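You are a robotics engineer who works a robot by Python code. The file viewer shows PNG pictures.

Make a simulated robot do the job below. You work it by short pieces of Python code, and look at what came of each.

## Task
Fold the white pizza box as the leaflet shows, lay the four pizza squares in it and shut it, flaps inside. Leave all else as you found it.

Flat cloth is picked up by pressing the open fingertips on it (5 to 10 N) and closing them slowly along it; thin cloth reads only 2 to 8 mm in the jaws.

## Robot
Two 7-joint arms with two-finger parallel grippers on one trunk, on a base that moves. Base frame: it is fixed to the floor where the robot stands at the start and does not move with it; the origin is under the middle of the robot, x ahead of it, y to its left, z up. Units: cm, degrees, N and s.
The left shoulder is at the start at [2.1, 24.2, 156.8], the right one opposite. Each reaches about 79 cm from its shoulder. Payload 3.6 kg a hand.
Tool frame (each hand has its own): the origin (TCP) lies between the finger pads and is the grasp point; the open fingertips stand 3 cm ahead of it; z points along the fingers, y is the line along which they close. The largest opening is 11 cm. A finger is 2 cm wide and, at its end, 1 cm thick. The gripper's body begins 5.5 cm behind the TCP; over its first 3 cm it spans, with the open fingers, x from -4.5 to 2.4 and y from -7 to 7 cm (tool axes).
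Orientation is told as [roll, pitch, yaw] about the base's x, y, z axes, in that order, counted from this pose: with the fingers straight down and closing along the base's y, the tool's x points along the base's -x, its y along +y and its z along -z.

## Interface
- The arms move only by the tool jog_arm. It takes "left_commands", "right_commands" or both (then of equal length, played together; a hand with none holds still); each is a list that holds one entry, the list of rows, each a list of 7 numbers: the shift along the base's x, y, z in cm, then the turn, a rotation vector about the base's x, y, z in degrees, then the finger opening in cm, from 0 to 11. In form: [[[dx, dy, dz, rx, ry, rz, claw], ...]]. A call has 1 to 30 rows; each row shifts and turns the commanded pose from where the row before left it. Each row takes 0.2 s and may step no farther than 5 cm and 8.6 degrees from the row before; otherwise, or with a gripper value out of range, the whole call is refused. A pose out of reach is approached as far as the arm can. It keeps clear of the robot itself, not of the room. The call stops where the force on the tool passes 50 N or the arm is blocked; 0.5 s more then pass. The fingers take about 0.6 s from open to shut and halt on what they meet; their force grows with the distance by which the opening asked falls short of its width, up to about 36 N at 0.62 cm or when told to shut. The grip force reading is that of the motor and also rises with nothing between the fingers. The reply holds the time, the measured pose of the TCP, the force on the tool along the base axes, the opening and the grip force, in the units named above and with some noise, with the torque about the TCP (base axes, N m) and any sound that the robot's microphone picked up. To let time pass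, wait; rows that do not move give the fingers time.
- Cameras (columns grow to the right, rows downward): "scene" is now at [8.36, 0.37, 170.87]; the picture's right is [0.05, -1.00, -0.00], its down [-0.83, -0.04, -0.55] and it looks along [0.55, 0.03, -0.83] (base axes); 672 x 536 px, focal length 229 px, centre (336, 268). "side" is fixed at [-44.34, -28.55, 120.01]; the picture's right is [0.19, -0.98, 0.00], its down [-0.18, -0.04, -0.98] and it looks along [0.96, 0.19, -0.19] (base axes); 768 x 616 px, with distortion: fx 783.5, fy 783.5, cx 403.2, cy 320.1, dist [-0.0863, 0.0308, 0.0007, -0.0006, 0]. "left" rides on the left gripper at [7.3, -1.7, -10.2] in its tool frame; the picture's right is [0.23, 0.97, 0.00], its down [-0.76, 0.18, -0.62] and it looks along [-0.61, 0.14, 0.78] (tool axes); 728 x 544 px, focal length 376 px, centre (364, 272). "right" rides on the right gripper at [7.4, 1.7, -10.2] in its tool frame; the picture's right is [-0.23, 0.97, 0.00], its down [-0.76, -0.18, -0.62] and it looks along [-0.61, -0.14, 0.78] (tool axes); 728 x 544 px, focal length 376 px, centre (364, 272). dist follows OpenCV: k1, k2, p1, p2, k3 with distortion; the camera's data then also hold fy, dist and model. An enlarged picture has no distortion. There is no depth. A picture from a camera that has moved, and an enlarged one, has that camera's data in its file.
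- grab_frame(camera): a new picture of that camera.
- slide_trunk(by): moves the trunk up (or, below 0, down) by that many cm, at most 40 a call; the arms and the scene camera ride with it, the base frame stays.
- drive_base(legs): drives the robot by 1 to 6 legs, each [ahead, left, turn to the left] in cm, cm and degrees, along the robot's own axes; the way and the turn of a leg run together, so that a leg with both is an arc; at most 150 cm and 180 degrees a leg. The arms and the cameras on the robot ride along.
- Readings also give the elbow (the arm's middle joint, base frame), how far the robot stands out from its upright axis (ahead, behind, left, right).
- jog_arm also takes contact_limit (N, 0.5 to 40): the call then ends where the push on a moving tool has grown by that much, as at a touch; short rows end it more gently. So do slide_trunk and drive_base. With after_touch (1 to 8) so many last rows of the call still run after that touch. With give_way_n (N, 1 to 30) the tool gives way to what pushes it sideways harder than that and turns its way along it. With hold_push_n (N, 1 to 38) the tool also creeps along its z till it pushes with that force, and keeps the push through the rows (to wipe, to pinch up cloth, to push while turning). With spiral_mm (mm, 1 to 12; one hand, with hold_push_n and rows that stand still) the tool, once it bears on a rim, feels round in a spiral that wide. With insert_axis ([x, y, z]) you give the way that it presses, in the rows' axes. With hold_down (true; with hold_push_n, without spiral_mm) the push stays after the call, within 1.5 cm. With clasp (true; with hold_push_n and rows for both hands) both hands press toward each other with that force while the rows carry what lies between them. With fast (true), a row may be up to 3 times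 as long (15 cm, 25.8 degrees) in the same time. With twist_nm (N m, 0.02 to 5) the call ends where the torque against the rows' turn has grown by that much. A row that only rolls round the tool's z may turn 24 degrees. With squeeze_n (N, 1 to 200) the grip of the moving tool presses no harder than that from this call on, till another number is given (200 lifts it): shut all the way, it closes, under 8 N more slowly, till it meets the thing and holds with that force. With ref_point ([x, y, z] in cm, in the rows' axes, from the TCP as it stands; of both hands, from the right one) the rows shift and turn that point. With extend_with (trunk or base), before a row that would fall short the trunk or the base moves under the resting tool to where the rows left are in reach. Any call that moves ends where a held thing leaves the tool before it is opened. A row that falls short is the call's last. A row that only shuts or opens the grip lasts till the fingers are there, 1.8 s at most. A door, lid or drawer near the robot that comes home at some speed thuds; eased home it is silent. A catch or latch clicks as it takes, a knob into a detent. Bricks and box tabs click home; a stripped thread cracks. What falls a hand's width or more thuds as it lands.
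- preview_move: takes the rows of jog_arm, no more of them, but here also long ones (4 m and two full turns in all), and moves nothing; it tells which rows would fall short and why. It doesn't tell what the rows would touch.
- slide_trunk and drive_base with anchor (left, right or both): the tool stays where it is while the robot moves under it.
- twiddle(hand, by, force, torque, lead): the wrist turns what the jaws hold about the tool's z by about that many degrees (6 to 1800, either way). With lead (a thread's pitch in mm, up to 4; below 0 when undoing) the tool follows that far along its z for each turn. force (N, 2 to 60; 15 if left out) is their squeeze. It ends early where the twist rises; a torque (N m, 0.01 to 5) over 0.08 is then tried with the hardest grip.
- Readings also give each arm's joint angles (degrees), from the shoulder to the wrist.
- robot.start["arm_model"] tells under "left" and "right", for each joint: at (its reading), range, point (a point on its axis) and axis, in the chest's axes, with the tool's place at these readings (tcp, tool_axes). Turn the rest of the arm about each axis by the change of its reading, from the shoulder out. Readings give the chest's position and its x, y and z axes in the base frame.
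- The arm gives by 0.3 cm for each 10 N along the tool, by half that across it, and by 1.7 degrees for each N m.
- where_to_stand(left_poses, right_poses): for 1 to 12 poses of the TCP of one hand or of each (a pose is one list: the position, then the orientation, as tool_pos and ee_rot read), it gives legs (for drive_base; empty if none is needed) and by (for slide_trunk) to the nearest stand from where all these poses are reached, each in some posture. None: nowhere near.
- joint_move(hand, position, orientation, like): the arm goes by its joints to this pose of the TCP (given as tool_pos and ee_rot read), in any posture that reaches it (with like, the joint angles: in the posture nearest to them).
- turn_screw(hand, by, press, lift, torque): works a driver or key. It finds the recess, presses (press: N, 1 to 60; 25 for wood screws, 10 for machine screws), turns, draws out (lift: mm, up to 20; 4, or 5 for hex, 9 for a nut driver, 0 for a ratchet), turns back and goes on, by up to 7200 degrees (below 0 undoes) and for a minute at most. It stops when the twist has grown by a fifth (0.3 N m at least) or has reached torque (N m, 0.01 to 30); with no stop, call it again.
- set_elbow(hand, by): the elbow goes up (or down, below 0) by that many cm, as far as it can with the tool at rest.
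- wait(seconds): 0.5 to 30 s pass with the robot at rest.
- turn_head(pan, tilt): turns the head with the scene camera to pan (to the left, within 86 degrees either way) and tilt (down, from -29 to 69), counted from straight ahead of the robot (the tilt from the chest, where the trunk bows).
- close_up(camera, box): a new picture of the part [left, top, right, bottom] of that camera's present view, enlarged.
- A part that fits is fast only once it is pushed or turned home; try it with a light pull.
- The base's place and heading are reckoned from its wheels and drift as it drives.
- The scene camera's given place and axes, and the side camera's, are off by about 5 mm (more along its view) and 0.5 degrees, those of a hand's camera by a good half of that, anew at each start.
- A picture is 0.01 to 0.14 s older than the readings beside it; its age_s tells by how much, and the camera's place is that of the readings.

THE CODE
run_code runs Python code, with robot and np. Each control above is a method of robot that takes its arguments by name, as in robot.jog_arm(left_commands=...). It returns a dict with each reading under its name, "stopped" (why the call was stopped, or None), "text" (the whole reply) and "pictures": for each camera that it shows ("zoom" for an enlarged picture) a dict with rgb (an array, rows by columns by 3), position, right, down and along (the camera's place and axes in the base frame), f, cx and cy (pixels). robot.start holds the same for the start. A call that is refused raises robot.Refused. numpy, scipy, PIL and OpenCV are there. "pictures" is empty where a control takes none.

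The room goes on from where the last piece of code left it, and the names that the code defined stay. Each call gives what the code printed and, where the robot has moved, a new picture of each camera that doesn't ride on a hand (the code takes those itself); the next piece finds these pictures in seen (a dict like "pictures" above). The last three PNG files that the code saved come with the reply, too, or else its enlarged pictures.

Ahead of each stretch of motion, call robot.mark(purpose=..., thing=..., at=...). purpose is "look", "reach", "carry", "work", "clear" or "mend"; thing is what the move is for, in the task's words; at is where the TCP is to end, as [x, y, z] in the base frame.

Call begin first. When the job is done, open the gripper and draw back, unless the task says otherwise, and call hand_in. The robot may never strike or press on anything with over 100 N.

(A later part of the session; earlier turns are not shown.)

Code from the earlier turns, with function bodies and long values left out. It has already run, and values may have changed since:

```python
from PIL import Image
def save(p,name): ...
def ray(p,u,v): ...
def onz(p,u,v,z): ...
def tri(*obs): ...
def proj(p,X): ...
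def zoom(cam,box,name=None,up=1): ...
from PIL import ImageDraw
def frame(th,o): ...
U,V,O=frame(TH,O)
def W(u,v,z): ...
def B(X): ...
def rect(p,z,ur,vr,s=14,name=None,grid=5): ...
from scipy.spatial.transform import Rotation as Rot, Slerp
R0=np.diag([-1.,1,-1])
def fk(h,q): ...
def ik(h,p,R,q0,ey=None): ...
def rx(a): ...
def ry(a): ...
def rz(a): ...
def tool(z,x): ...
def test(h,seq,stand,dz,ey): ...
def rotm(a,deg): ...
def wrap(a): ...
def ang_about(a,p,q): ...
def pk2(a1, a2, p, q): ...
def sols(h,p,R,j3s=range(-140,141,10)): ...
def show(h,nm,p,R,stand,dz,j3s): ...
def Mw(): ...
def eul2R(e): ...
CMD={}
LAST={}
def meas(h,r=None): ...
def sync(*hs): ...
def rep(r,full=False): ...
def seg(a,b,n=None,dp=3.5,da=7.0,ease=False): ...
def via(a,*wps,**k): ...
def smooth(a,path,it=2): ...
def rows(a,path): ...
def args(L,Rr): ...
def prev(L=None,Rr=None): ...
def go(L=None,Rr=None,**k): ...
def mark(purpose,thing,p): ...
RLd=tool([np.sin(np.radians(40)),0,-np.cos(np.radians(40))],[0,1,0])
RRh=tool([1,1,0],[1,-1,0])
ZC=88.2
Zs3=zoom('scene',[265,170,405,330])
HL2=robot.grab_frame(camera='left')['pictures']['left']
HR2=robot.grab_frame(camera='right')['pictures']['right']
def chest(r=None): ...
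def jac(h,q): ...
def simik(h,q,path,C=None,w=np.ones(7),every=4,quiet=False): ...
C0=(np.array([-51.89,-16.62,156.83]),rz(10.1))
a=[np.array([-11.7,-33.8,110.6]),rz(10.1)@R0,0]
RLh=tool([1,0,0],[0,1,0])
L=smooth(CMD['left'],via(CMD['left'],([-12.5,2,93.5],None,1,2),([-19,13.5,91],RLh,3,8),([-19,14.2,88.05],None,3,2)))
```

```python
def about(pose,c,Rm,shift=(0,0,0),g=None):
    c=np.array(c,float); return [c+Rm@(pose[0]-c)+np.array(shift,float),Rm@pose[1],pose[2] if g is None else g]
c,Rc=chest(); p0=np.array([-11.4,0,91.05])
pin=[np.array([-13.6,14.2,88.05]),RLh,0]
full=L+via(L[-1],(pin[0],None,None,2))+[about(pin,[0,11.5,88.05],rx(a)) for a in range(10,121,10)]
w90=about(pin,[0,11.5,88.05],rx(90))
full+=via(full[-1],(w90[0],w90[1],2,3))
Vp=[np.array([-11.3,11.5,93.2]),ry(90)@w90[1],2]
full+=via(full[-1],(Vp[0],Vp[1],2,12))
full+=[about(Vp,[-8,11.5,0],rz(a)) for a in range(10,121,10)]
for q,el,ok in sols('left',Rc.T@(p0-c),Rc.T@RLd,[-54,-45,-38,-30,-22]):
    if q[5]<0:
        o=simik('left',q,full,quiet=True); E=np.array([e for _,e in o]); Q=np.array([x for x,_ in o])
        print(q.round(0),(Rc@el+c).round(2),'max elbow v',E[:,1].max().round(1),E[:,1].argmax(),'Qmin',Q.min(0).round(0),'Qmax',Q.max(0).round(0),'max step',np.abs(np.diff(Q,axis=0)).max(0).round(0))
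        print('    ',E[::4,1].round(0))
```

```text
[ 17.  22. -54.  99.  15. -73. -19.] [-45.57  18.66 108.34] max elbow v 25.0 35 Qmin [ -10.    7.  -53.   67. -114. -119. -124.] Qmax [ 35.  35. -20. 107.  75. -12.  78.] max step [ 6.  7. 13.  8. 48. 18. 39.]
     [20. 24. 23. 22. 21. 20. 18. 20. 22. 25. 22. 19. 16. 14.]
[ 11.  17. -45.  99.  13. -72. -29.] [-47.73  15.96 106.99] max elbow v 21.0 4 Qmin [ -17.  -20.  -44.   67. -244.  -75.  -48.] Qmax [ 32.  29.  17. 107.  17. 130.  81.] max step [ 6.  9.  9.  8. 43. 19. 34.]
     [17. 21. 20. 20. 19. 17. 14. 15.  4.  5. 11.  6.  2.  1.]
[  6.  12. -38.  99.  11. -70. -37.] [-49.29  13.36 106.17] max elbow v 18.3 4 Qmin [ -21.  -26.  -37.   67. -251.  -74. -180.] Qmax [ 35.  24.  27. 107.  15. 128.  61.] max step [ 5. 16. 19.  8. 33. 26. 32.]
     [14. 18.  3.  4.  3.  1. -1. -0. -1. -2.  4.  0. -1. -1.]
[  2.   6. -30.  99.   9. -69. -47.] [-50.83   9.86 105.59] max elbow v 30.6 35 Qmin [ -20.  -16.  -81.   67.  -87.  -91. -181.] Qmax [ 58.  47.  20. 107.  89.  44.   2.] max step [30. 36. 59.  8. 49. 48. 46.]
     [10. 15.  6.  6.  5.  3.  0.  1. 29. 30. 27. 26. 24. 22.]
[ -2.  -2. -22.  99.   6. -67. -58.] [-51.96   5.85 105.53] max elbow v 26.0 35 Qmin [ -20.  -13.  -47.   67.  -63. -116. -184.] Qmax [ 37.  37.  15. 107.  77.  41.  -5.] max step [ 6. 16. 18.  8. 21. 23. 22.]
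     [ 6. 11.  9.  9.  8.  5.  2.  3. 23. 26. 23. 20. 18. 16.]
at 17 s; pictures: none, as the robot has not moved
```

```python
sc=seen['scene']; sd=seen['side']
def planeline(p,a,b):
    o,d=ray(p,*a); return B(o)[:2],np.array([d@U,d@V])
for a in [(294,140),(284,70)]:
    o1,d1=planeline(sc,a,None); o2,d2=planeline(sd,(448,250),None)
    t=np.linalg.solve(np.column_stack([d1,-d2]),o2-o1); print('corner',o1+t[0]*d1)
def trial(yaw1,yaw2,j3s,verbose=False):
    a=[p0,RLd,0]
    Rm=rz(yaw1)@ry(-28)@RLd
    L=smooth(a,via(a,([-12.5,1.5,93.3],rz(yaw1*0.3)@ry(-3)@RLd,1,2),([-16.5,9,93],Rm,2.5,5),([-19,14.2,90],rz(yaw1*.4)@RLh,3,4),([-18,14.2,88.05],RLh,3,2)))
    full=L+via(L[-1],(pin[0],None,None,2))+[about(pin,[0,11.5,88.05],rx(a)) for a in range(10,121,10)]
    full+=via(full[-1],(w90[0],w90[1],2,3))
    full+=via(full[-1],([-13,11.5,92],rz(yaw2)@ry(30)@w90[1],4,5),([-12,11.5,93],rz(yaw2)@ry(55)@w90[1],4,4),(Vp[0],Vp[1],2,5))
    full+=[about(Vp,[-8,11.5,0],rz(a)) for a in range(10,121,10)]
    for q,el,ok in sols('left',Rc.T@(p0-c),Rc.T@RLd,j3s):
        if q[5]<0:
            o=simik('left',q,full,quiet=True); E=np.array([e for _,e in o]); Q=np.array([x for x,_ in o])
            print(yaw1,yaw2,q[2].round(0),(Rc@el+c).round(2),'Qmin',Q.min(0).round(0),'Qmax',Q.max(0).round(0),'step',np.abs(np.diff(Q,axis=0)).max(0).round(0))
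            print('    ',E[::3,1].round(0))
    return L
for y1,y2 in ((15,12),(25,20)): trial(y1,y2,[-50,-44,-38])
```

```text
corner [54.33 27.53]
corner [53.35 26.9 ]
15 12 -50.0 [-46.54  17.54 107.71] Qmin [  -6.    3.  -56.   67.  -97. -122. -119.] Qmax [ 33.  34. -20. 107.  73. -38.  77.] step [ 4.  3.  4.  8. 19.  8. 18.]
     [18. 19. 20. 23. 23. 22. 23. 22. 22. 21. 22. 21. 23. 23. 21. 19. 17. 14. 12.]
15 12 -44.0 [-47.96  15.61 106.86] Qmin [ -10.  -10.  -49.   67. -113. -128. -126.] Qmax [ 31.  32.   1. 107.  63. -22.  78.] step [ 4.  5.  9.  8. 32. 12. 33.]
     [16. 17. 18. 21. 22. 21. 21. 21. 19. 19. 19. 17. 19. 18. 16. 14. 10.  8.  6.]
15 12 -38.0 [-49.29  13.36 106.17] Qmin [ -15.  -39.  -44.   67. -258.  -72.  -72.] Qmax [ 39.  29.  41. 107.   9. 114.  80.] step [ 4. 18. 18.  8. 20. 22. 21.]
     [13. 15. 14. 19. 21. 20. 20. 18. 16. 16. 15. -4. -9. -8. -5. -4. -5. -5. -4.]
25 20 -50.0 [-46.54  17.54 107.71] Qmin [  -4.    1.  -61.   67.  -92. -123. -120.] Qmax [ 32.  35. -16. 106.  72. -49.  77.] step [ 4.  4.  4.  7. 15.  7. 15.]
     [17. 18. 17. 22. 24. 23. 24. 24. 23. 23. 23. 22. 21. 21. 20. 18. 16. 13. 11.]
25 20 -44.0 [-47.96  15.61 106.86] Qmin [  -8.  -12.  -54.   67.  -99. -129. -127.] Qmax [ 31.  33.   4. 106.  61. -38.  77.] step [ 4.  5.  6.  7. 19.  9. 20.]
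     [15. 15. 15. 20. 23. 22. 22. 22. 21. 21. 21. 18. 17. 16. 15. 13.  9.  7.  5.]
25 20 -38.0 [-49.29  13.36 106.17] Qmin [ -12.  -22.  -49.   67. -115. -130. -139.] Qmax [ 33.  31.  21. 106.  46. -22.  78.] step [ 4.  8. 10.  7. 30. 13. 34.]
     [13. 13. 12. 18. 22. 21. 21. 20. 19. 18. 18. 12. 12. 10.  9.  6.  3.  1.  0.]
at 17 s; pictures: none, as the robot has not moved
```

```python
def pathL(yaw1,mid,end=[-18,14.2,88.05]):
    a=[p0,RLd,0]
    Rm=rz(yaw1)@ry(-30)@RLd
    return smooth(a,via(a,([-12,2.5,93.3],rz(yaw1*0.3)@ry(-3)@RLd,1,2),(mid,Rm,2.5,5),([-18.3,14.0,90],rz(yaw1*.4)@RLh,3,4),(end,RLh,3,2)))
for yaw1 in (12,20,28):
  for mid in ([-16.5,9,93],[-15,13,93]):
    L=pathL(yaw1,mid); full=L+via(L[-1],(pin[0],None,None,2))+[about(pin,[0,11.5,88.05],rx(a)) for a in range(20,121,20)]
    for q,el,ok in sols('left',Rc.T@(p0-c),Rc.T@RLd,[-38,-33,-28]):
        if q[5]<0:
            o=simik('left',q,full,quiet=True); E=np.array([e for _,e in o]); Q=np.array([x for x,_ in o])
            print(yaw1,mid,q[2].round(0),(Rc@el+c)[1:].round(2),E[::2,1].round(0),'j5',Q[[12,-1],4].round(0),'min|j6|',np.abs(Q[:,5]).min().round(0))
```

```text
12 [-16.5, 9, 93] -38.0 [ 13.36 106.17] [14. 15. 16. 14. 16. 19. 21. 20. 19. 17. 14.] j5 [-113. -138.] min|j6| 30.0
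12 [-16.5, 9, 93] -33.0 [ 11.24 105.75] [12. 13. 13. 11. 13. 18. 20. 19. 18. 15. 12.] j5 [-119. -152.] min|j6| 17.0
12 [-16.5, 9, 93] -28.0 [  8.9  105.52] [ 9. 10. 11.  7. -2. -0.  3.  3.  2. -0. -2.] j5 [-68. -81.] min|j6| 2.0
12 [-15, 13, 93] -38.0 [ 13.36 106.17] [14. 16. 17. 15. 15. 19. 20. 19. 18. 16. 13.] j5 [-117. -148.] min|j6| 22.0
12 [-15, 13, 93] -33.0 [ 11.24 105.75] [12. 14. 15. 12.  1.  0.  3.  4.  2. -0. -2.] j5 [-65. -80.] min|j6| 8.0
12 [-15, 13, 93] -28.0 [  8.9  105.52] [ 9. 11. 12.  9.  2.  2.  4.  5.  3.  1. -1.] j5 [-59. -78.] min|j6| 4.0
20 [-16.5, 9, 93] -38.0 [ 13.36 106.17] [13. 14. 14. 13. 17. 20. 22. 21. 21. 19. 17.] j5 [-107. -122.] min|j6| 39.0
20 [-16.5, 9, 93] -33.0 [ 11.24 105.75] [11. 12. 12. 10. 14. 18. 21. 20. 19. 17. 14.] j5 [-113. -137.] min|j6| 34.0
20 [-16.5, 9, 93] -28.0 [  8.9  105.52] [ 9.  9.  9.  6. 11. 17. 20. 19. 18. 16. 13.] j5 [-118. -149.] min|j6| 24.0
20 [-15, 13, 93] -38.0 [ 13.36 106.17] [14. 15. 15. 14. 16. 19. 21. 20. 20. 18. 15.] j5 [-110. -130.] min|j6| 36.0
20 [-15, 13, 93] -33.0 [ 11.24 105.75] [11. 12. 13. 11. 13. 18. 20. 19. 19. 16. 13.] j5 [-116. -145.] min|j6| 28.0
20 [-15, 13, 93] -28.0 [  8.9  105.52] [ 9. 10. 10.  7. 10. 17. 19. 19. 18. 15. 12.] j5 [-121. -156.] min|j6| 15.0
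28 [-16.5, 9, 93] -38.0 [ 13.36 106.17] [13. 13. 12. 11. 16. 19. 22. 21. 21. 20. 18.] j5 [-103. -111.] min|j6| 43.0
28 [-16.5, 9, 93] -33.0 [ 11.24 105.75] [11. 10. 10.  8. 14. 18. 22. 21. 20. 19. 16.] j5 [-108. -125.] min|j6| 38.0
28 [-16.5, 9, 93] -28.0 [  8.9  105.52] [ 8.  8.  7.  5. 11. 17. 21. 20. 19. 17. 14.] j5 [-113. -138.] min|j6| 34.0
28 [-15, 13, 93] -38.0 [ 13.36 106.17] [13. 13. 14. 13. 16. 19. 22. 21. 21. 20. 17.] j5 [-105. -117.] min|j6| 41.0
28 [-15, 13, 93] -33.0 [ 11.24 105.75] [11. 11. 11. 10. 14. 18. 21. 20. 20. 18. 15.] j5 [-110. -131.] min|j6| 36.0
28 [-15, 13, 93] -28.0 [  8.9  105.52] [ 8.  8.  8.  6. 11. 17. 20. 20. 19. 16. 13.] j5 [-116. -144.] min|j6| 33.0
at 17 s; pictures: none, as the robot has not moved
```

```python
mark('reach','pizza box front left ear',[-18,14.2,88.05])
r=robot.set_elbow(hand='left',by=-2.55); rep(r)
L=pathL(22,[-15,13,93]); L=[[l[0],l[1],l[2]] for l in L]
full=L+via(L[-1],(pin[0],None,None,2))+[about(pin,[0,11.5,88.05],rx(a)) for a in range(20,121,20)]
o=simik('left',LAST['left_joint angles'],full,every=2)
print(np.round([[np.linalg.norm(x[:3]),np.linalg.norm(x[3:6])] for x in rows(CMD['left'],L)],1).T)
prev(L,None)
```

```text
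t 18.0 stopped: None
L p [-11.23   0.11  91.17] err [0.17 0.11 0.12] 0.3 z [ 0.65  0.   -0.76] x [-0.  1.  0.] F [0.31 0.04 4.9 ] M [ 0.02 -0.06  0.01] g 0.0 27.9
   q [  7.  13. -39.  98.  11. -70. -35.] elbow [-49.1  14.1 106.6]
R p [-19.93 -20.76  88.82] err [-0.11  0.03 -0.17] 0.0 z [ 0.71  0.71 -0.  ] x [ 0.71 -0.71  0.  ] F [-0.26  0.32  0.1 ] M [ 0.01  0.   -0.03] g 2.99 0.0
   q [ 14.  34. -87.  80. -92. -64.  72.] elbow [-35.7 -53.7 110.3]
left 1 [  4.  14. -36. 104.   7. -73. -30.] [-50.9  14.2 106.2]
left 3 [ -2.  17. -34. 105. -12. -62. -21.] [-54.3  15.4 106.4]
left 5 [ -8.  18. -30. 102. -35. -52.  -7.] [-57.1  15.4 106.7]
left 7 [-11.  19. -29.  96. -63. -43.  16.] [-58.9  16.  107.1]
left 9 [-10.  25. -34.  87. -91. -46.  50.] [-58.7  18.6 107.9]
left 11 [  -5.   29.  -42.   77. -103.  -53.   71.] [-56.9  20.7 108.5]
left 13 [   1.   29.  -46.   70. -107.  -53.   78.] [-54.1  21.2 108.5]
left 15 [   2.   28.  -44.   70. -109.  -49.   56.] [-53.1  20.8 108.3]
left 17 [  -1.   26.  -39.   76. -112.  -43.   12.] [-54.5  19.9 107.9]
left 19 [  -4.   22.  -34.   77. -118.  -40.  -30.] [-55.4  17.8 107.2]
left 20 [  -4.   20.  -32.   76. -122.  -39.  -48.] [-55.6  16.5 106.8]
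[[1.7 1.7 1.9 2.1 2.2 2.1 1.7 1.2 1.1 1.1 1.  0.9 1. ]
 [3.6 3.6 6.2 6.2 6.2 6.2 6.2 6.  6.  6.  6.  4.4 4.4]]
preview: 13 every row is in reach
at 18 s; pictures: scene, side
```

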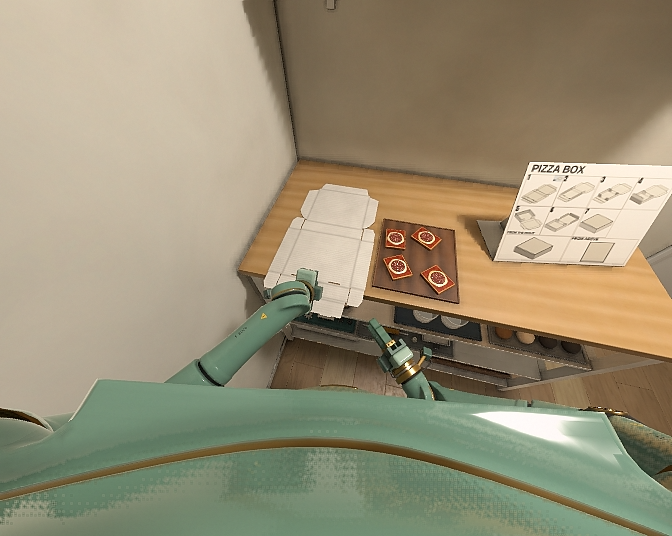

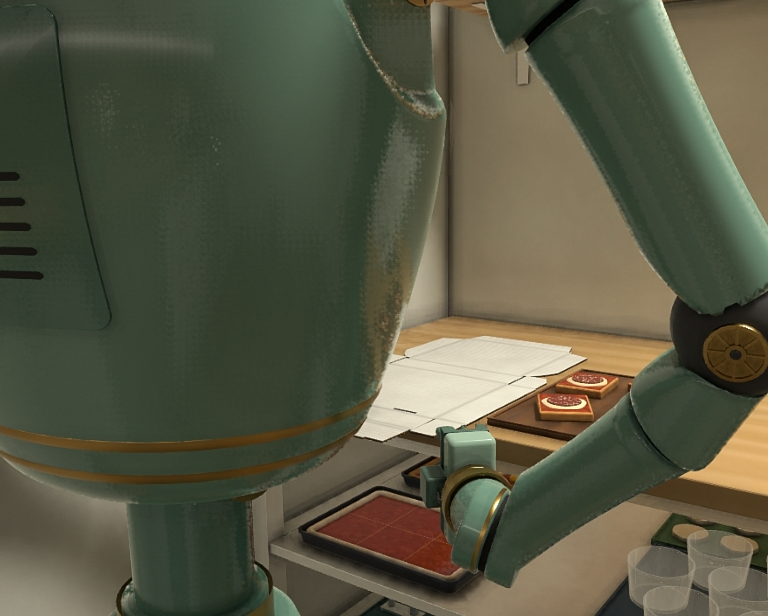

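```python
def boxpts(x,y,z,s=0.7):
    g=[np.linspace(a,b,max(2,int(np.ceil((b-a)/s))+1)) for a,b in (x,y,z)]
    G=np.array(np.meshgrid(*g,indexing='ij')).reshape(3,-1).T
    m=np.zeros(len(G),bool)
    for i,(a,b) in enumerate((x,y,z)): m|=(G[:,i]==a)|(G[:,i]==b)
    return G[m]
def gparts(h,g):
    s=-1 if h=='left' else 1; w=g/2; Y=max(5.9,w+1.6)
    return {'f+':np.vstack([boxpts((-1,1),(w,w+1),(0,3),.35),boxpts((-1,1),(w,w+1.4),(-5.5,0))]),
            'f-':np.vstack([boxpts((-1,1),(-w-1,-w),(0,3),.35),boxpts((-1,1),(-w-1.4,-w),(-5.5,0))]),
            'body':np.vstack([boxpts((-2.4,2.4),(-Y,Y),(-7.5,-5.5)),boxpts((-2.6,2.6),(-5.9,5.9),(-10.8,-7.5)),boxpts((-4.5,-2.4),(-2.8,2.8),(-10,-5.5))]),
            'cam':boxpts((6,10.3),(1.7*s-2,1.7*s+2),(-13.6,-9.2)),
            'wrist':np.vstack([boxpts((-3.2,3.2),(-3.2,3.2),(-15,-10.8),1.2),boxpts((-5,5),(-5,5),(-24,-15),1.5)])}
def sdf(P,bx):
    c,Rb,hs=bx; q=np.abs((P-c)@Rb)-hs
    return np.linalg.norm(np.maximum(q,0),axis=1)+np.minimum(q.max(1),0)
def abox(u,v,z): 
    lo=np.array([u[0],v[0],z[0]],float);hi=np.array([u[1],v[1],z[1]],float); return ((lo+hi)/2,np.eye(3),(hi-lo)/2)
ROOM={'table':abox((-9.7,54),(-120,26.3),(84.5,87.9)),'wall':abox((-69,60),(27,40),(0,250)),'board':abox((-6.2,24.3),(-43.5,-17),(87.9,89.0))}
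def clear(h,path,env,thr=1.0,a=None):
    best={}
    a=a or CMD[h]; pp=[]
    for b in path: pp+=seg(a,b,n=2); a=b
    for k,(p,R,g) in enumerate(pp):
        for nm,pts in gparts(h,g).items():
            P=pts@R.T+p
            for en,bx in env.items():
                d=sdf(P,bx).min()
                if d<best.get((nm,en),(thr,0))[0]: best[(nm,en)]=(round(float(d),2),k/2)
    print(h,'clearance<',thr,best)
ub,vb=-8.1,0.45
flat={'front':abox((ub-10.5,ub),(vb-11.2,vb+11.2),(87.9,88.2)),'earL':abox((ub-5.8,ub+20),(vb+11.3,vb+15.8),(87.9,88.2)),'earR':abox((ub-5.8,ub+20),(vb-15.8,vb-11.3),(87.9,88.2))}
def pathL(yaw1):
    a=CMD['left']; Rm=rz(yaw1)@ry(-28)@RLd
    return smooth(a,via(a,([-11.8,2,93.6],rz(yaw1*0.3)@ry(-3)@RLd,1,2),([-17,13,94.2],Rm,2.5,5),([-19.3,14.4,90.3],rz(yaw1*.4)@RLh,3,4),([-18.3,14.3,88.05],RLh,3,2)),it=1)
L=pathL(14); clear('left',L,{**ROOM,**flat},2.5)
full=L+via(L[-1],(pin[0],None,None,2))+[about(pin,[0,11.5,88.05],rx(a)) for a in range(20,121,20)]
o=simik('left',LAST['left_joint angles'],full,every=2); prev(L)
```

```text
left clearance< 2.5 {('f+', 'table'): (1.59, 0.0), ('f+', 'front'): (1.29, 0.0), ('f-', 'table'): (1.03, 0.0), ('f-', 'front'): (0.48, 0.0), ('f-', 'earL'): (1.81, 12.0), ('f+', 'earL'): (1.94, 12.5), ('cam', 'wall'): (2.4, 12.5)}
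left 1 [  4.  15. -37. 104.   9. -73. -32.] [-50.7  14.6 106.3]
left 3 [ -3.  20. -35. 108.  -7. -61. -26.] [-54.8  17.  106.9]
left 5 [-11.  23. -30. 108. -27. -48. -15.] [-58.9  18.  107.8]
left 7 [-17.  21. -23. 102. -60. -32.   6.] [-61.8  16.8 108.1]
left 9 [ -15.   25.  -28.   90. -102.  -38.   53.] [-61.   18.6 108.4]
left 11 [  -9.   28.  -36.   78. -112.  -49.   74.] [-58.3  20.2 108.5]
left 13 [  -2.   27.  -40.   70. -115.  -49.   80.] [-55.   20.1 108.1]
left 15 [  -0.   25.  -38.   70. -117.  -45.   59.] [-53.9  19.5 107.8]
left 17 [  -4.   22.  -31.   76. -124.  -39.   16.] [-55.5  18.  107.3]
left 19 [  -7.   17.  -25.   77. -135.  -34.  -22.] [-56.4  15.3 106.6]
left 20 [  -7.   14.  -22.   76. -141.  -34.  -39.] [-56.6  13.7 106.2]
preview: 13 every row is in reach
at 18 s; pictures: scene, side
```

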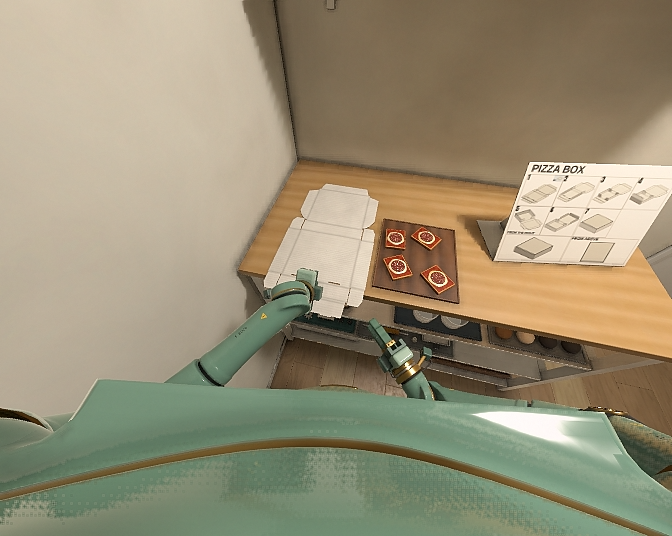

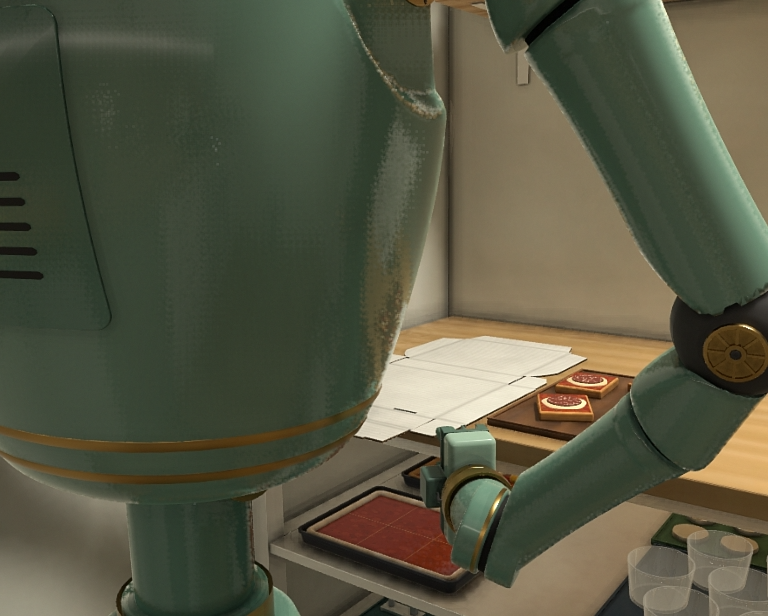

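```python
L=[[CMD['left'][0]+[0,0,0.7],RLd,0]]+L
Rr=via(CMD['right'],([-16.1,-17.9,88.05],RRh,3,14),ease=True)
mark('reach','pizza box front ears',[-18.3,14.3,88.05])
r=go(L,Rr)
Zs3=zoom('scene',[250,240,400,345],'z1.png'); rect(Zs3,ZC,(-25,15),(-22,28),s=18,name='r2.png')
HL2=robot.grab_frame(camera='left')['pictures']['left']
HR2=robot.grab_frame(camera='right')['pictures']['right']
def pair(a,b,name): Image.fromarray(np.hstack([a['rgb'],b['rgb']]).astype('uint8')).save(name)
pair(HL2,HR2,'hh.png')
```

```text
t 21.6 stopped: None
L p [-18.33  14.33  87.86] err [-0.03  0.03 -0.19] 0.2 z [1. 0. 0.] x [-0.  1.  0.] F [-0.66  0.47  0.1 ] M [-0.06  0.01  0.02] g 2.98 0.0
   q [  -5.   28.  -39.   72. -115.  -52.   81.] elbow [-56.9  20.3 108.5]
R p [-16.08 -17.84  87.96] err [ 0.02  0.06 -0.09] 0.2 z [ 0.71  0.71 -0.  ] x [ 0.71 -0.71  0.  ] F [ 0.29 -0.64 -0.5 ] M [ 0.01 -0.    0.01] g 2.99 0.1
   q [ 18.  28. -87.  72. -92. -61.  74.] elbow [-34.3 -50.3 109.3]
  | left joints allow a turn about the tool's z of: [270.0, -90.0]
  | right joints allow a turn about the tool's z of: [90.0, -250.0]
at 22 s; pictures: scene, side, z1.png, r2.png, hh.png
```

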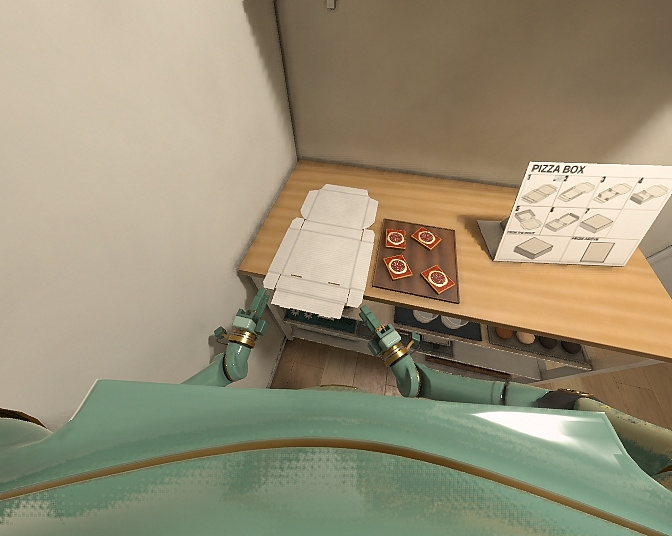

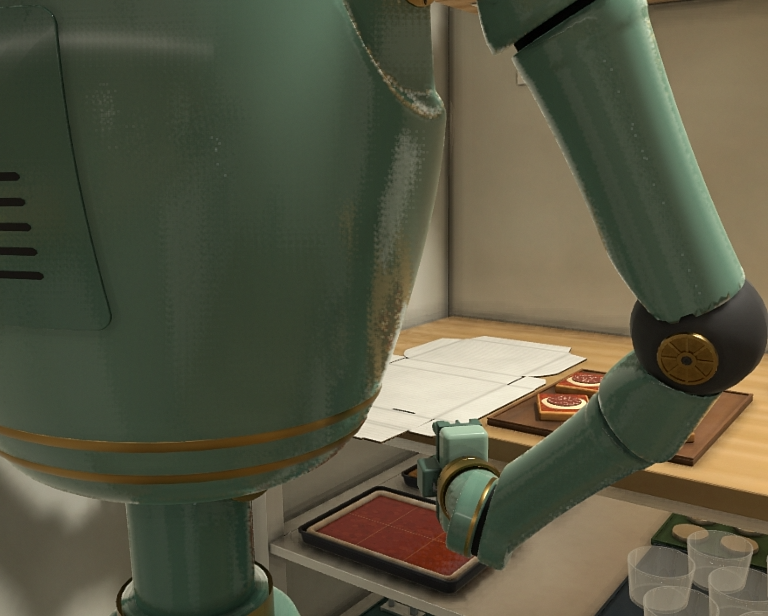

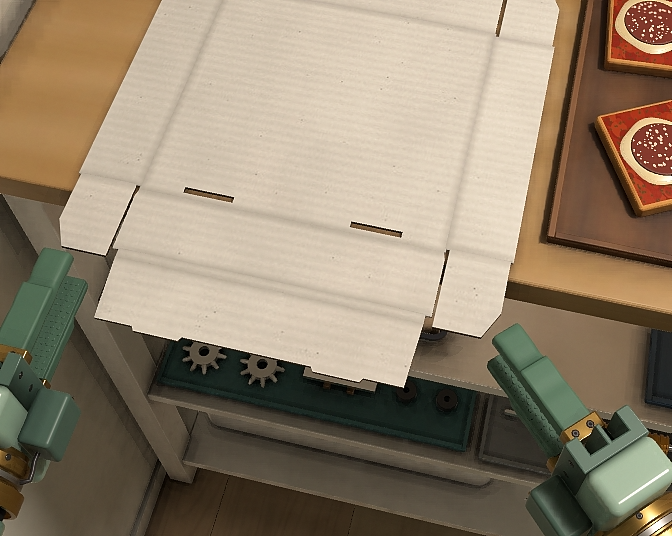

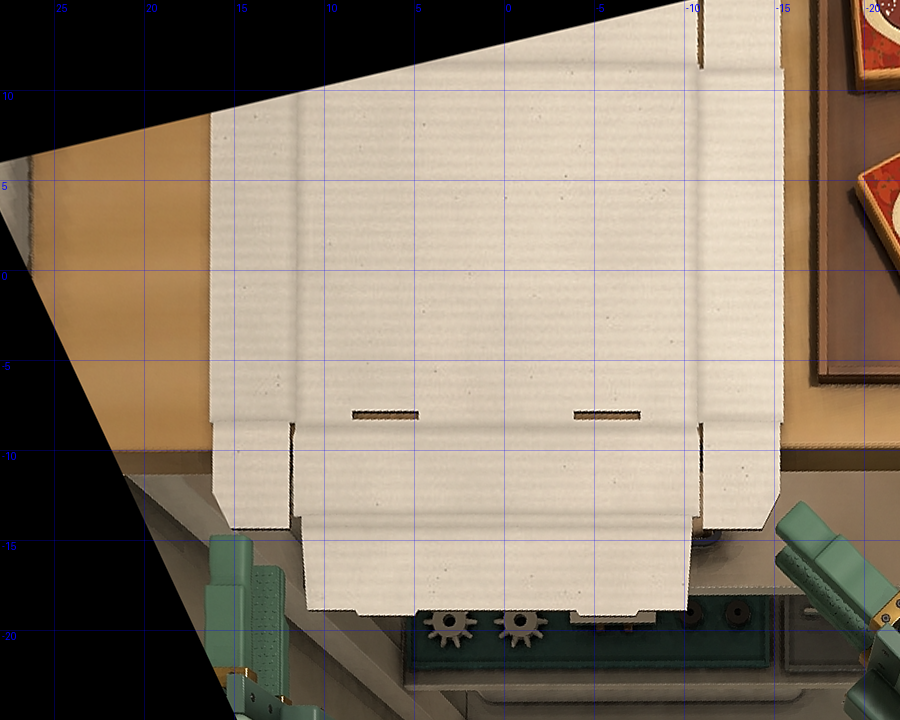

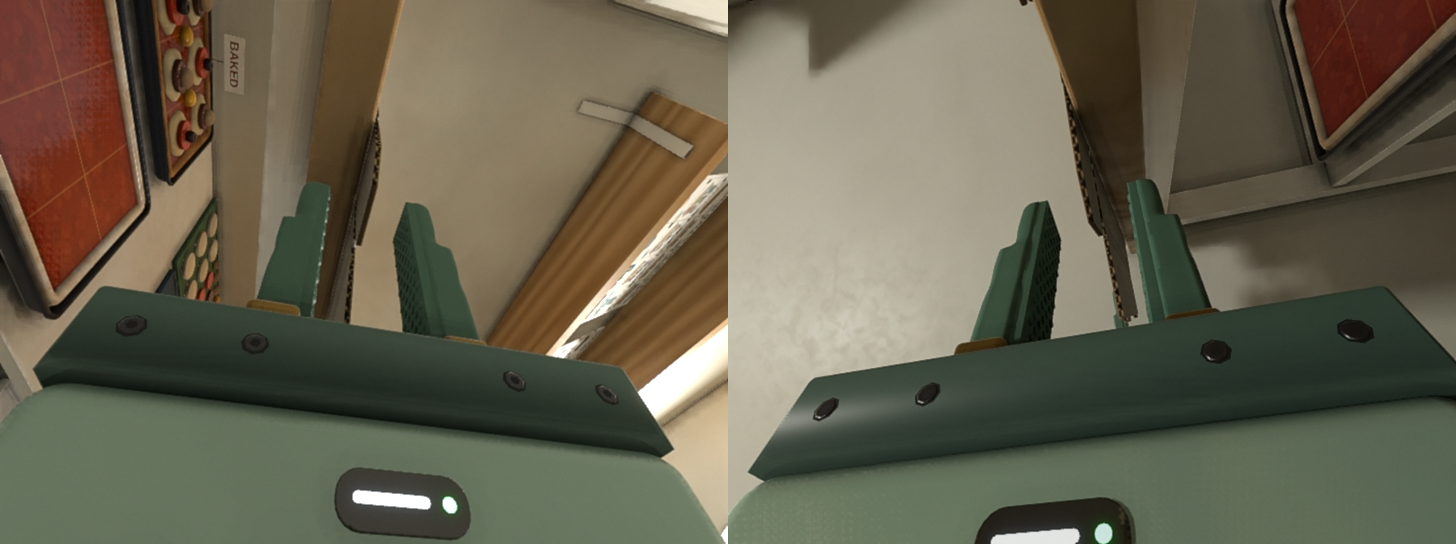

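```python
def edges(x,y,z):
    c=np.array([[a,b,d] for a in x for b in y for d in z]); return [(c[i],c[j]) for i in range(8) for j in range(i+1,8) if bin(i^j).count('1')==1]
def fing(h,r=None):
    r=r or LAST; p,R=meas(h,r); w=r[h+'_grip_width']/2
    return [(p+R@a,p+R@b) for yy in ((w,w+1),(-w-1,-w)) for a,b in edges((-1,1),yy,(0,3))]
def over(p,segs,name=None,crop=None,s=1,col=(255,0,0)):
    im=Image.fromarray(np.asarray(p['rgb']).astype('uint8')); x0=y0=0
    if crop: im=im.crop(crop); x0,y0=crop[:2]
    if s!=1: im=im.resize((int(im.size[0]*s),int(im.size[1]*s)),Image.BICUBIC)
    d=ImageDraw.Draw(im)
    for sg in segs:
        a,b=sg[:2]; A,Bb=W(*a),W(*b)
        if min((A-p['position'])@p['along'],(Bb-p['position'])@p['along'])<0.5: continue
        pa=(proj(p,A)-[x0,y0])*s; pb=(proj(p,Bb)-[x0,y0])*s
        d.line([tuple(pa),tuple(pb)],fill=sg[2] if len(sg)>2 else col,width=1)
    if name: im.save(name)
    return im
def side_by(ims,name):
    w=sum(i.size[0] for i in ims);hh=max(i.size[1] for i in ims);o=Image.new('RGB',(w,hh));x=0
    for i in ims: o.paste(i,(x,0));x+=i.size[0]
    o.save(name)
def zat(cam,P,half,**k):
    p=robot.grab_frame(camera=cam)['pictures'][cam]; c=proj(p,W(*P)); hh,ww=p['rgb'].shape[:2]; hy=half*hh/ww
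    x0=np.clip(c[0]-half,0,ww-2*half);y0=np.clip(c[1]-hy,0,hh-2*hy)
    return zoom(cam,[x0,y0,x0+2*half,y0+2*hy],**k)
ZfL=zat('scene',[-15,14,89],28); ZfR=zat('scene',[-14,-15.5,89],28)
side_by([over(ZfL,fing('left')),over(ZfR,fing('right'))],'o.png')
side_by([over(HL2,fing('left'),crop=(250,80,480,300),s=3),over(HR2,fing('right'),crop=(250,80,480,300),s=3)],'o2.png')
```

```text
at 22 s; pictures: o.png, o2.png
```

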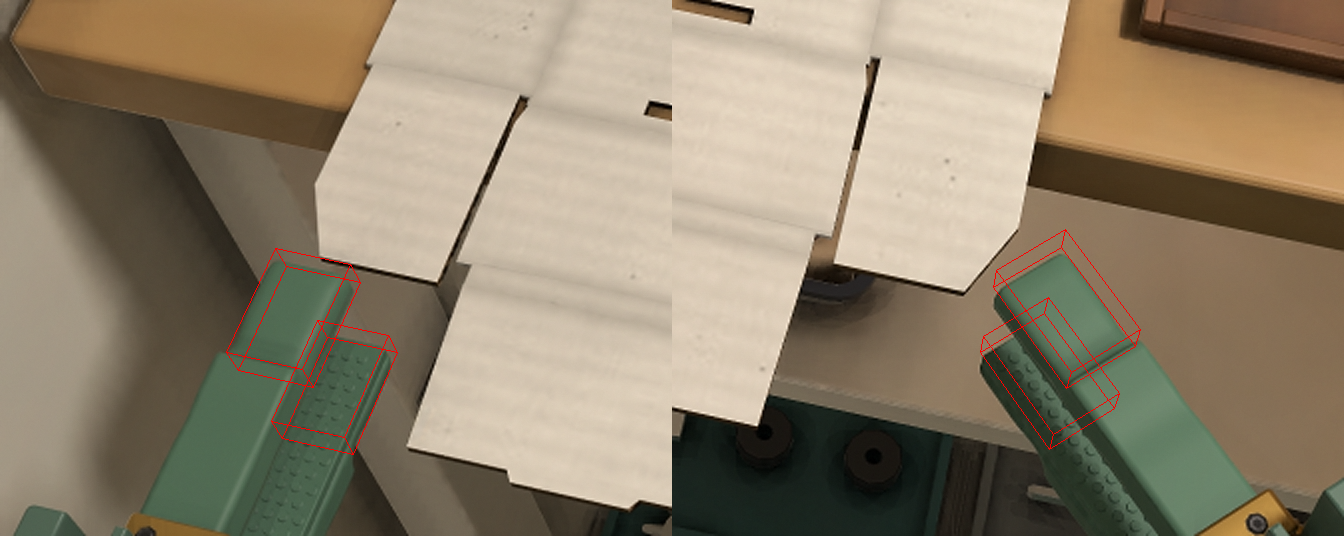

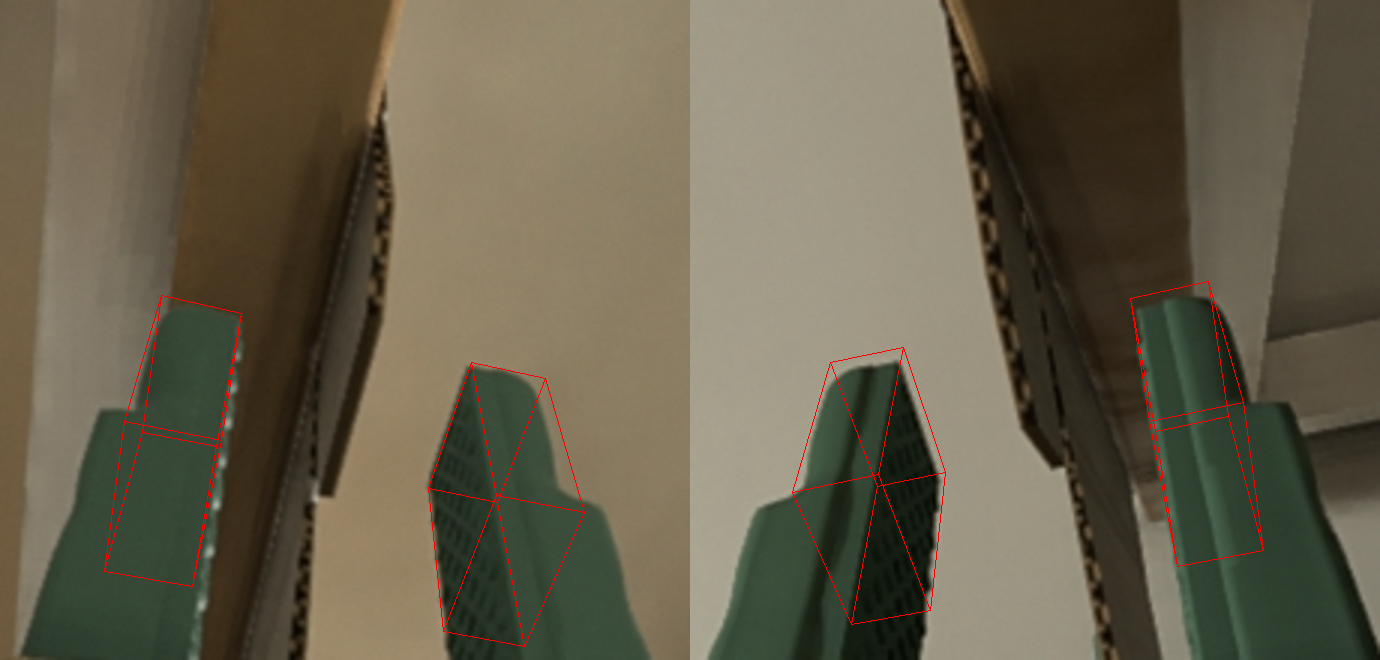

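```python
def cal(p,pitch=0.29):
    q=dict(p); Rm=rotm(p['right'],pitch)
    for k in ('down','along'): q[k]=Rm@np.array(p[k])
    return q
_zoom=zoom
def zoom(cam,box,name=None):
    p=_zoom(cam,box,name); return cal(p) if cam=='scene' else p
print(B(onz(ZfL,437,278,ZC)),B(onz(cal(ZfL),437,278,ZC)))
ub,vb=-8.2,0.42
PL=[np.array([-13.8,14.3,88.2]),RLh,0]; PR=[np.array([-13.02,-14.8,88.15]),RRh,0]
mark('reach','pizza box front ears',PL[0])
L=via(CMD['left'],(PL[0],None,1.6,5),(None,None,0,1),(None,None,0,2)); Rr=via(CMD['right'],(PR[0],None,1.6,5),(None,None,0,1),(None,None,0,2))
r=go(L,Rr,squeeze_n=20)
Zs3=zoom('scene',[250,240,400,345],'z1.png'); rect(Zs3,ZC,(-25,15),(-22,28),s=18,name='r2.png')
```

```text
[-14.24  11.98  88.2 ] [-13.85  12.12  88.2 ]
t 24.2 stopped: None
L p [-13.77  14.31  88.03] err [ 0.03  0.01 -0.17] 0.4 z [ 1.   -0.    0.01] x [0. 1. 0.] F [-0.89  0.25  3.5 ] M [-0.01 -0.16 -0.06] g 0.24 21.5
   q [   2.   26.  -41.   67. -115.  -49.   82.] elbow [-52.9  19.8 107.7]
R p [-12.89 -14.94  88.22] err [ 0.13 -0.14  0.07] 0.5 z [0.7  0.71 0.01] x [ 0.71 -0.7   0.01] F [1.   0.46 3.4 ] M [ 0.05 -0.13  0.03] g 0.24 22.9
   q [ 22.  23. -86.  67. -93. -58.  75.] elbow [-32.5 -47.5 108.9]
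  | left joints allow a turn about the tool's z of: [270.0, -90.0]
  | right joints allow a turn about the tool's z of: [90.0, -250.0]
at 24 s; pictures: scene, side, z1.png, r2.png
```

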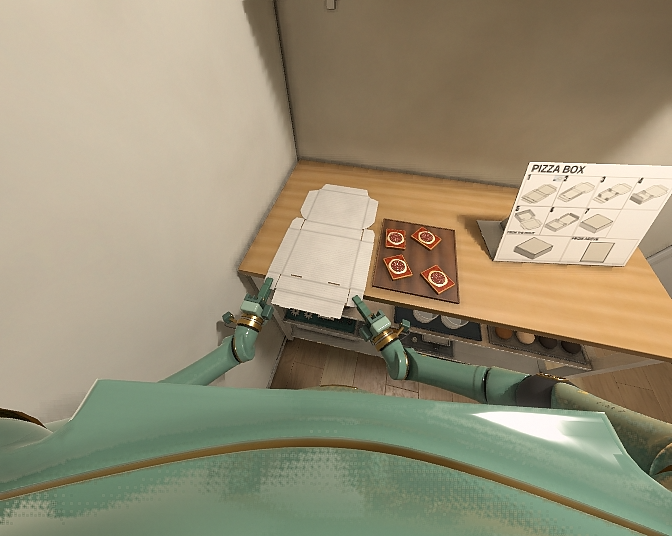

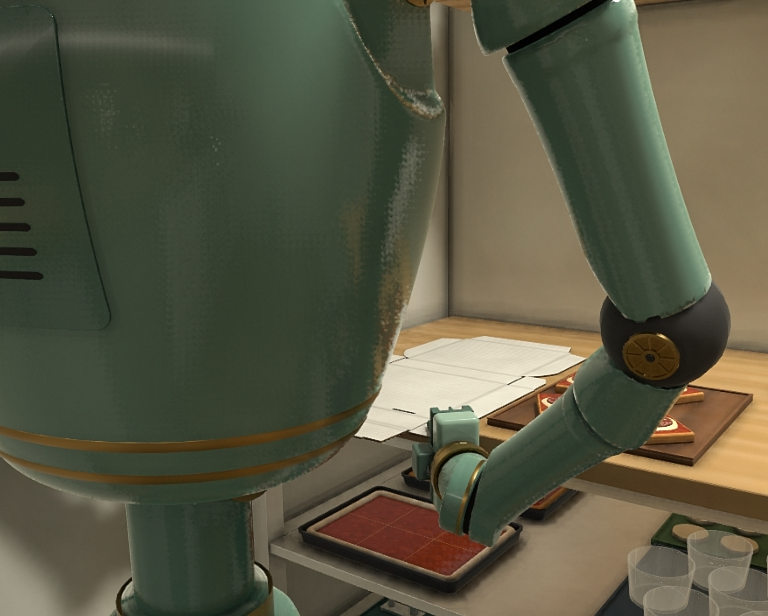

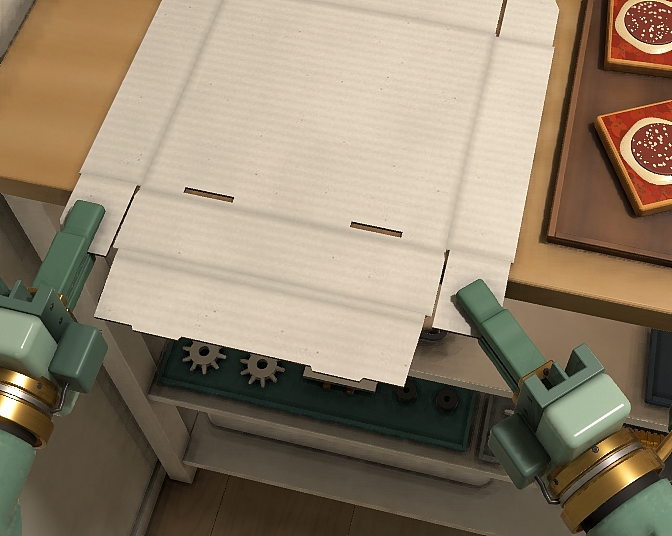

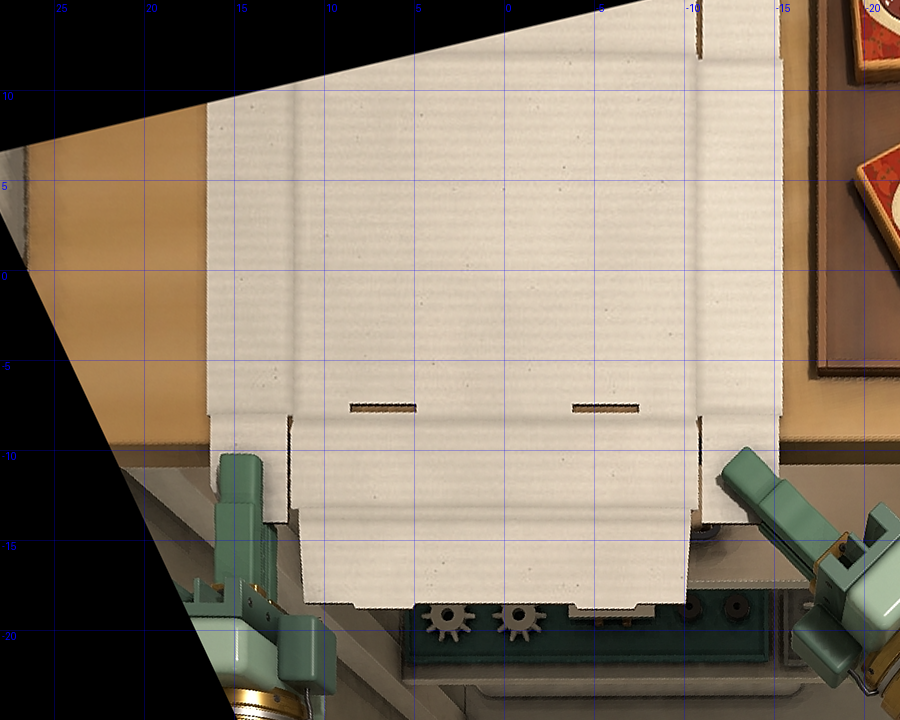

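```python
vb=0.48; HW=11.15
def wallpose(a,lift=0.4,dw=0.0):
    return (about(PL,[0,vb+HW,PL[0][2]],rx(a),[0,-dw,lift]),about(PR,[0,vb-HW,PR[0][2]],rx(-a),[0,dw,lift]))
mark('work','pizza box side walls',wallpose(110)[0][0])
ps=[wallpose(a,min(0.4,0.2+a/30)) for a in (2,6,12,18,24,30,36,41,45)]
r=go([p[0] for p in ps],[p[1] for p in ps])
Zs3=zoom('scene',[250,200,410,345],'z1.png')
```

```text
t 26.6 stopped: None
L p [-13.72  13.59  90.22] err [ 0.08  0.07 -0.27] 0.3 z [ 1. -0. -0.] x [0.   0.71 0.7 ] F [-1.08  1.38 -1.3 ] M [-0.18  0.05  0.02] g 0.26 21.9
   q [  -3.   24.  -32.   75. -122.  -40.   32.] elbow [-55.8  18.7 107.8]
R p [-12.95 -13.72  91.32] err [ 0.07 -0.13 -0.15] 0.4 z [ 0.71  0.5  -0.5 ] x [ 0.71 -0.5   0.49] F [-0.46 -0.43  0.2 ] M [ 0.15  0.05 -0.02] g 0.24 22.2
   q [ 28.  29. -84.  98. -19. -56. -25.] elbow [-29.6 -50.4 111.2]
  | left joints allow a turn about the tool's z of: [220.0, -140.0]
  | right joints allow a turn about the tool's z of: [200.0, -200.0]
at 27 s; pictures: scene, side, z1.png
```

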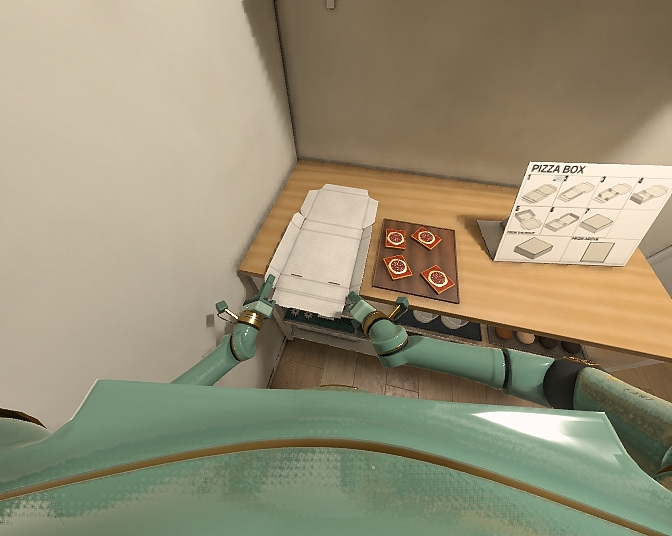

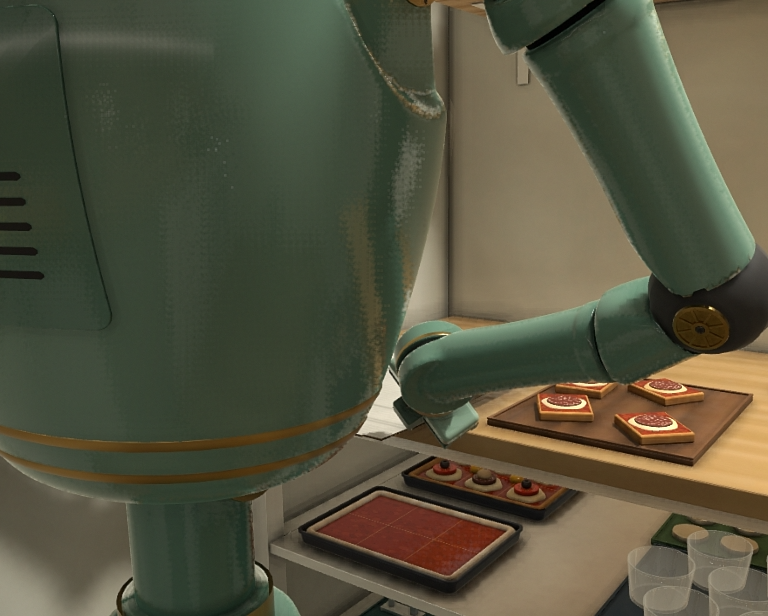

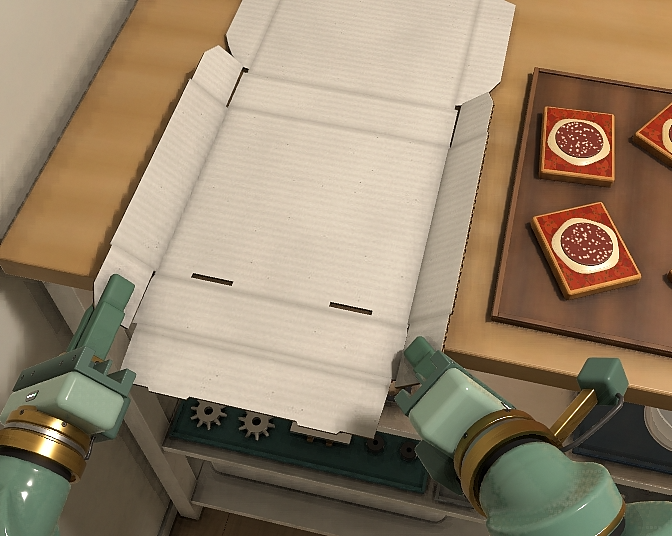

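```python
ps=[wallpose(a) for a in (50,57,64,71,78,85,92,99,105,110,112,112,112)]
L=[p[0] for p in ps];Rr=[p[1] for p in ps]
clear('left',L,{**ROOM,'front':abox((ub-10.5,ub),(vb-11.2,vb+11.2),(88.3,88.7))},1.0); clear('right',Rr,{**ROOM,'front':abox((ub-10.5,ub),(vb-11.2,vb+11.2),(88.3,88.7))},1.0)
prev(L,Rr)
r=go(L,Rr)
Zs3=zoom('scene',[250,200,410,345],'z1.png')
```

```text
left clearance< 1.0 {('body', 'front'): (0.6, 7.0), ('f+', 'front'): (0.92, 10.5)}
right clearance< 1.0 {('f-', 'front'): (0.68, 10.5)}
preview: 13 every row is in reach
t 29.3 stopped: None
L p [-13.66  10.74  90.85] err [ 0.14  0.11 -0.23] 0.3 z [ 1. -0. -0.] x [-0.   -0.37  0.93] F [-0.84 -1.05  0.6 ] M [-0.2   0.07 -0.04] g 0.26 21.8
   q [  -8.   16.  -24.   78. -137.  -33.  -33.] elbow [-56.9  14.6 106.5]
R p [-12.94  -9.07  92.11] err [ 0.08  0.05 -0.27] 0.3 z [ 0.71 -0.26 -0.66] x [0.71 0.26 0.66] F [-0.01  0.98 -0.3 ] M [0.19 0.07 0.01] g 0.24 21.9
   q [  31.   -4.  -80.   74.   23. -121.  -63.] elbow [-29.8 -32.4 110.2]
  | left joints allow a turn about the tool's z of: [150.0, -220.0]
  | right joints allow a turn about the tool's z of: [60.0, -140.0]
at 29 s; pictures: scene, side, z1.png
```

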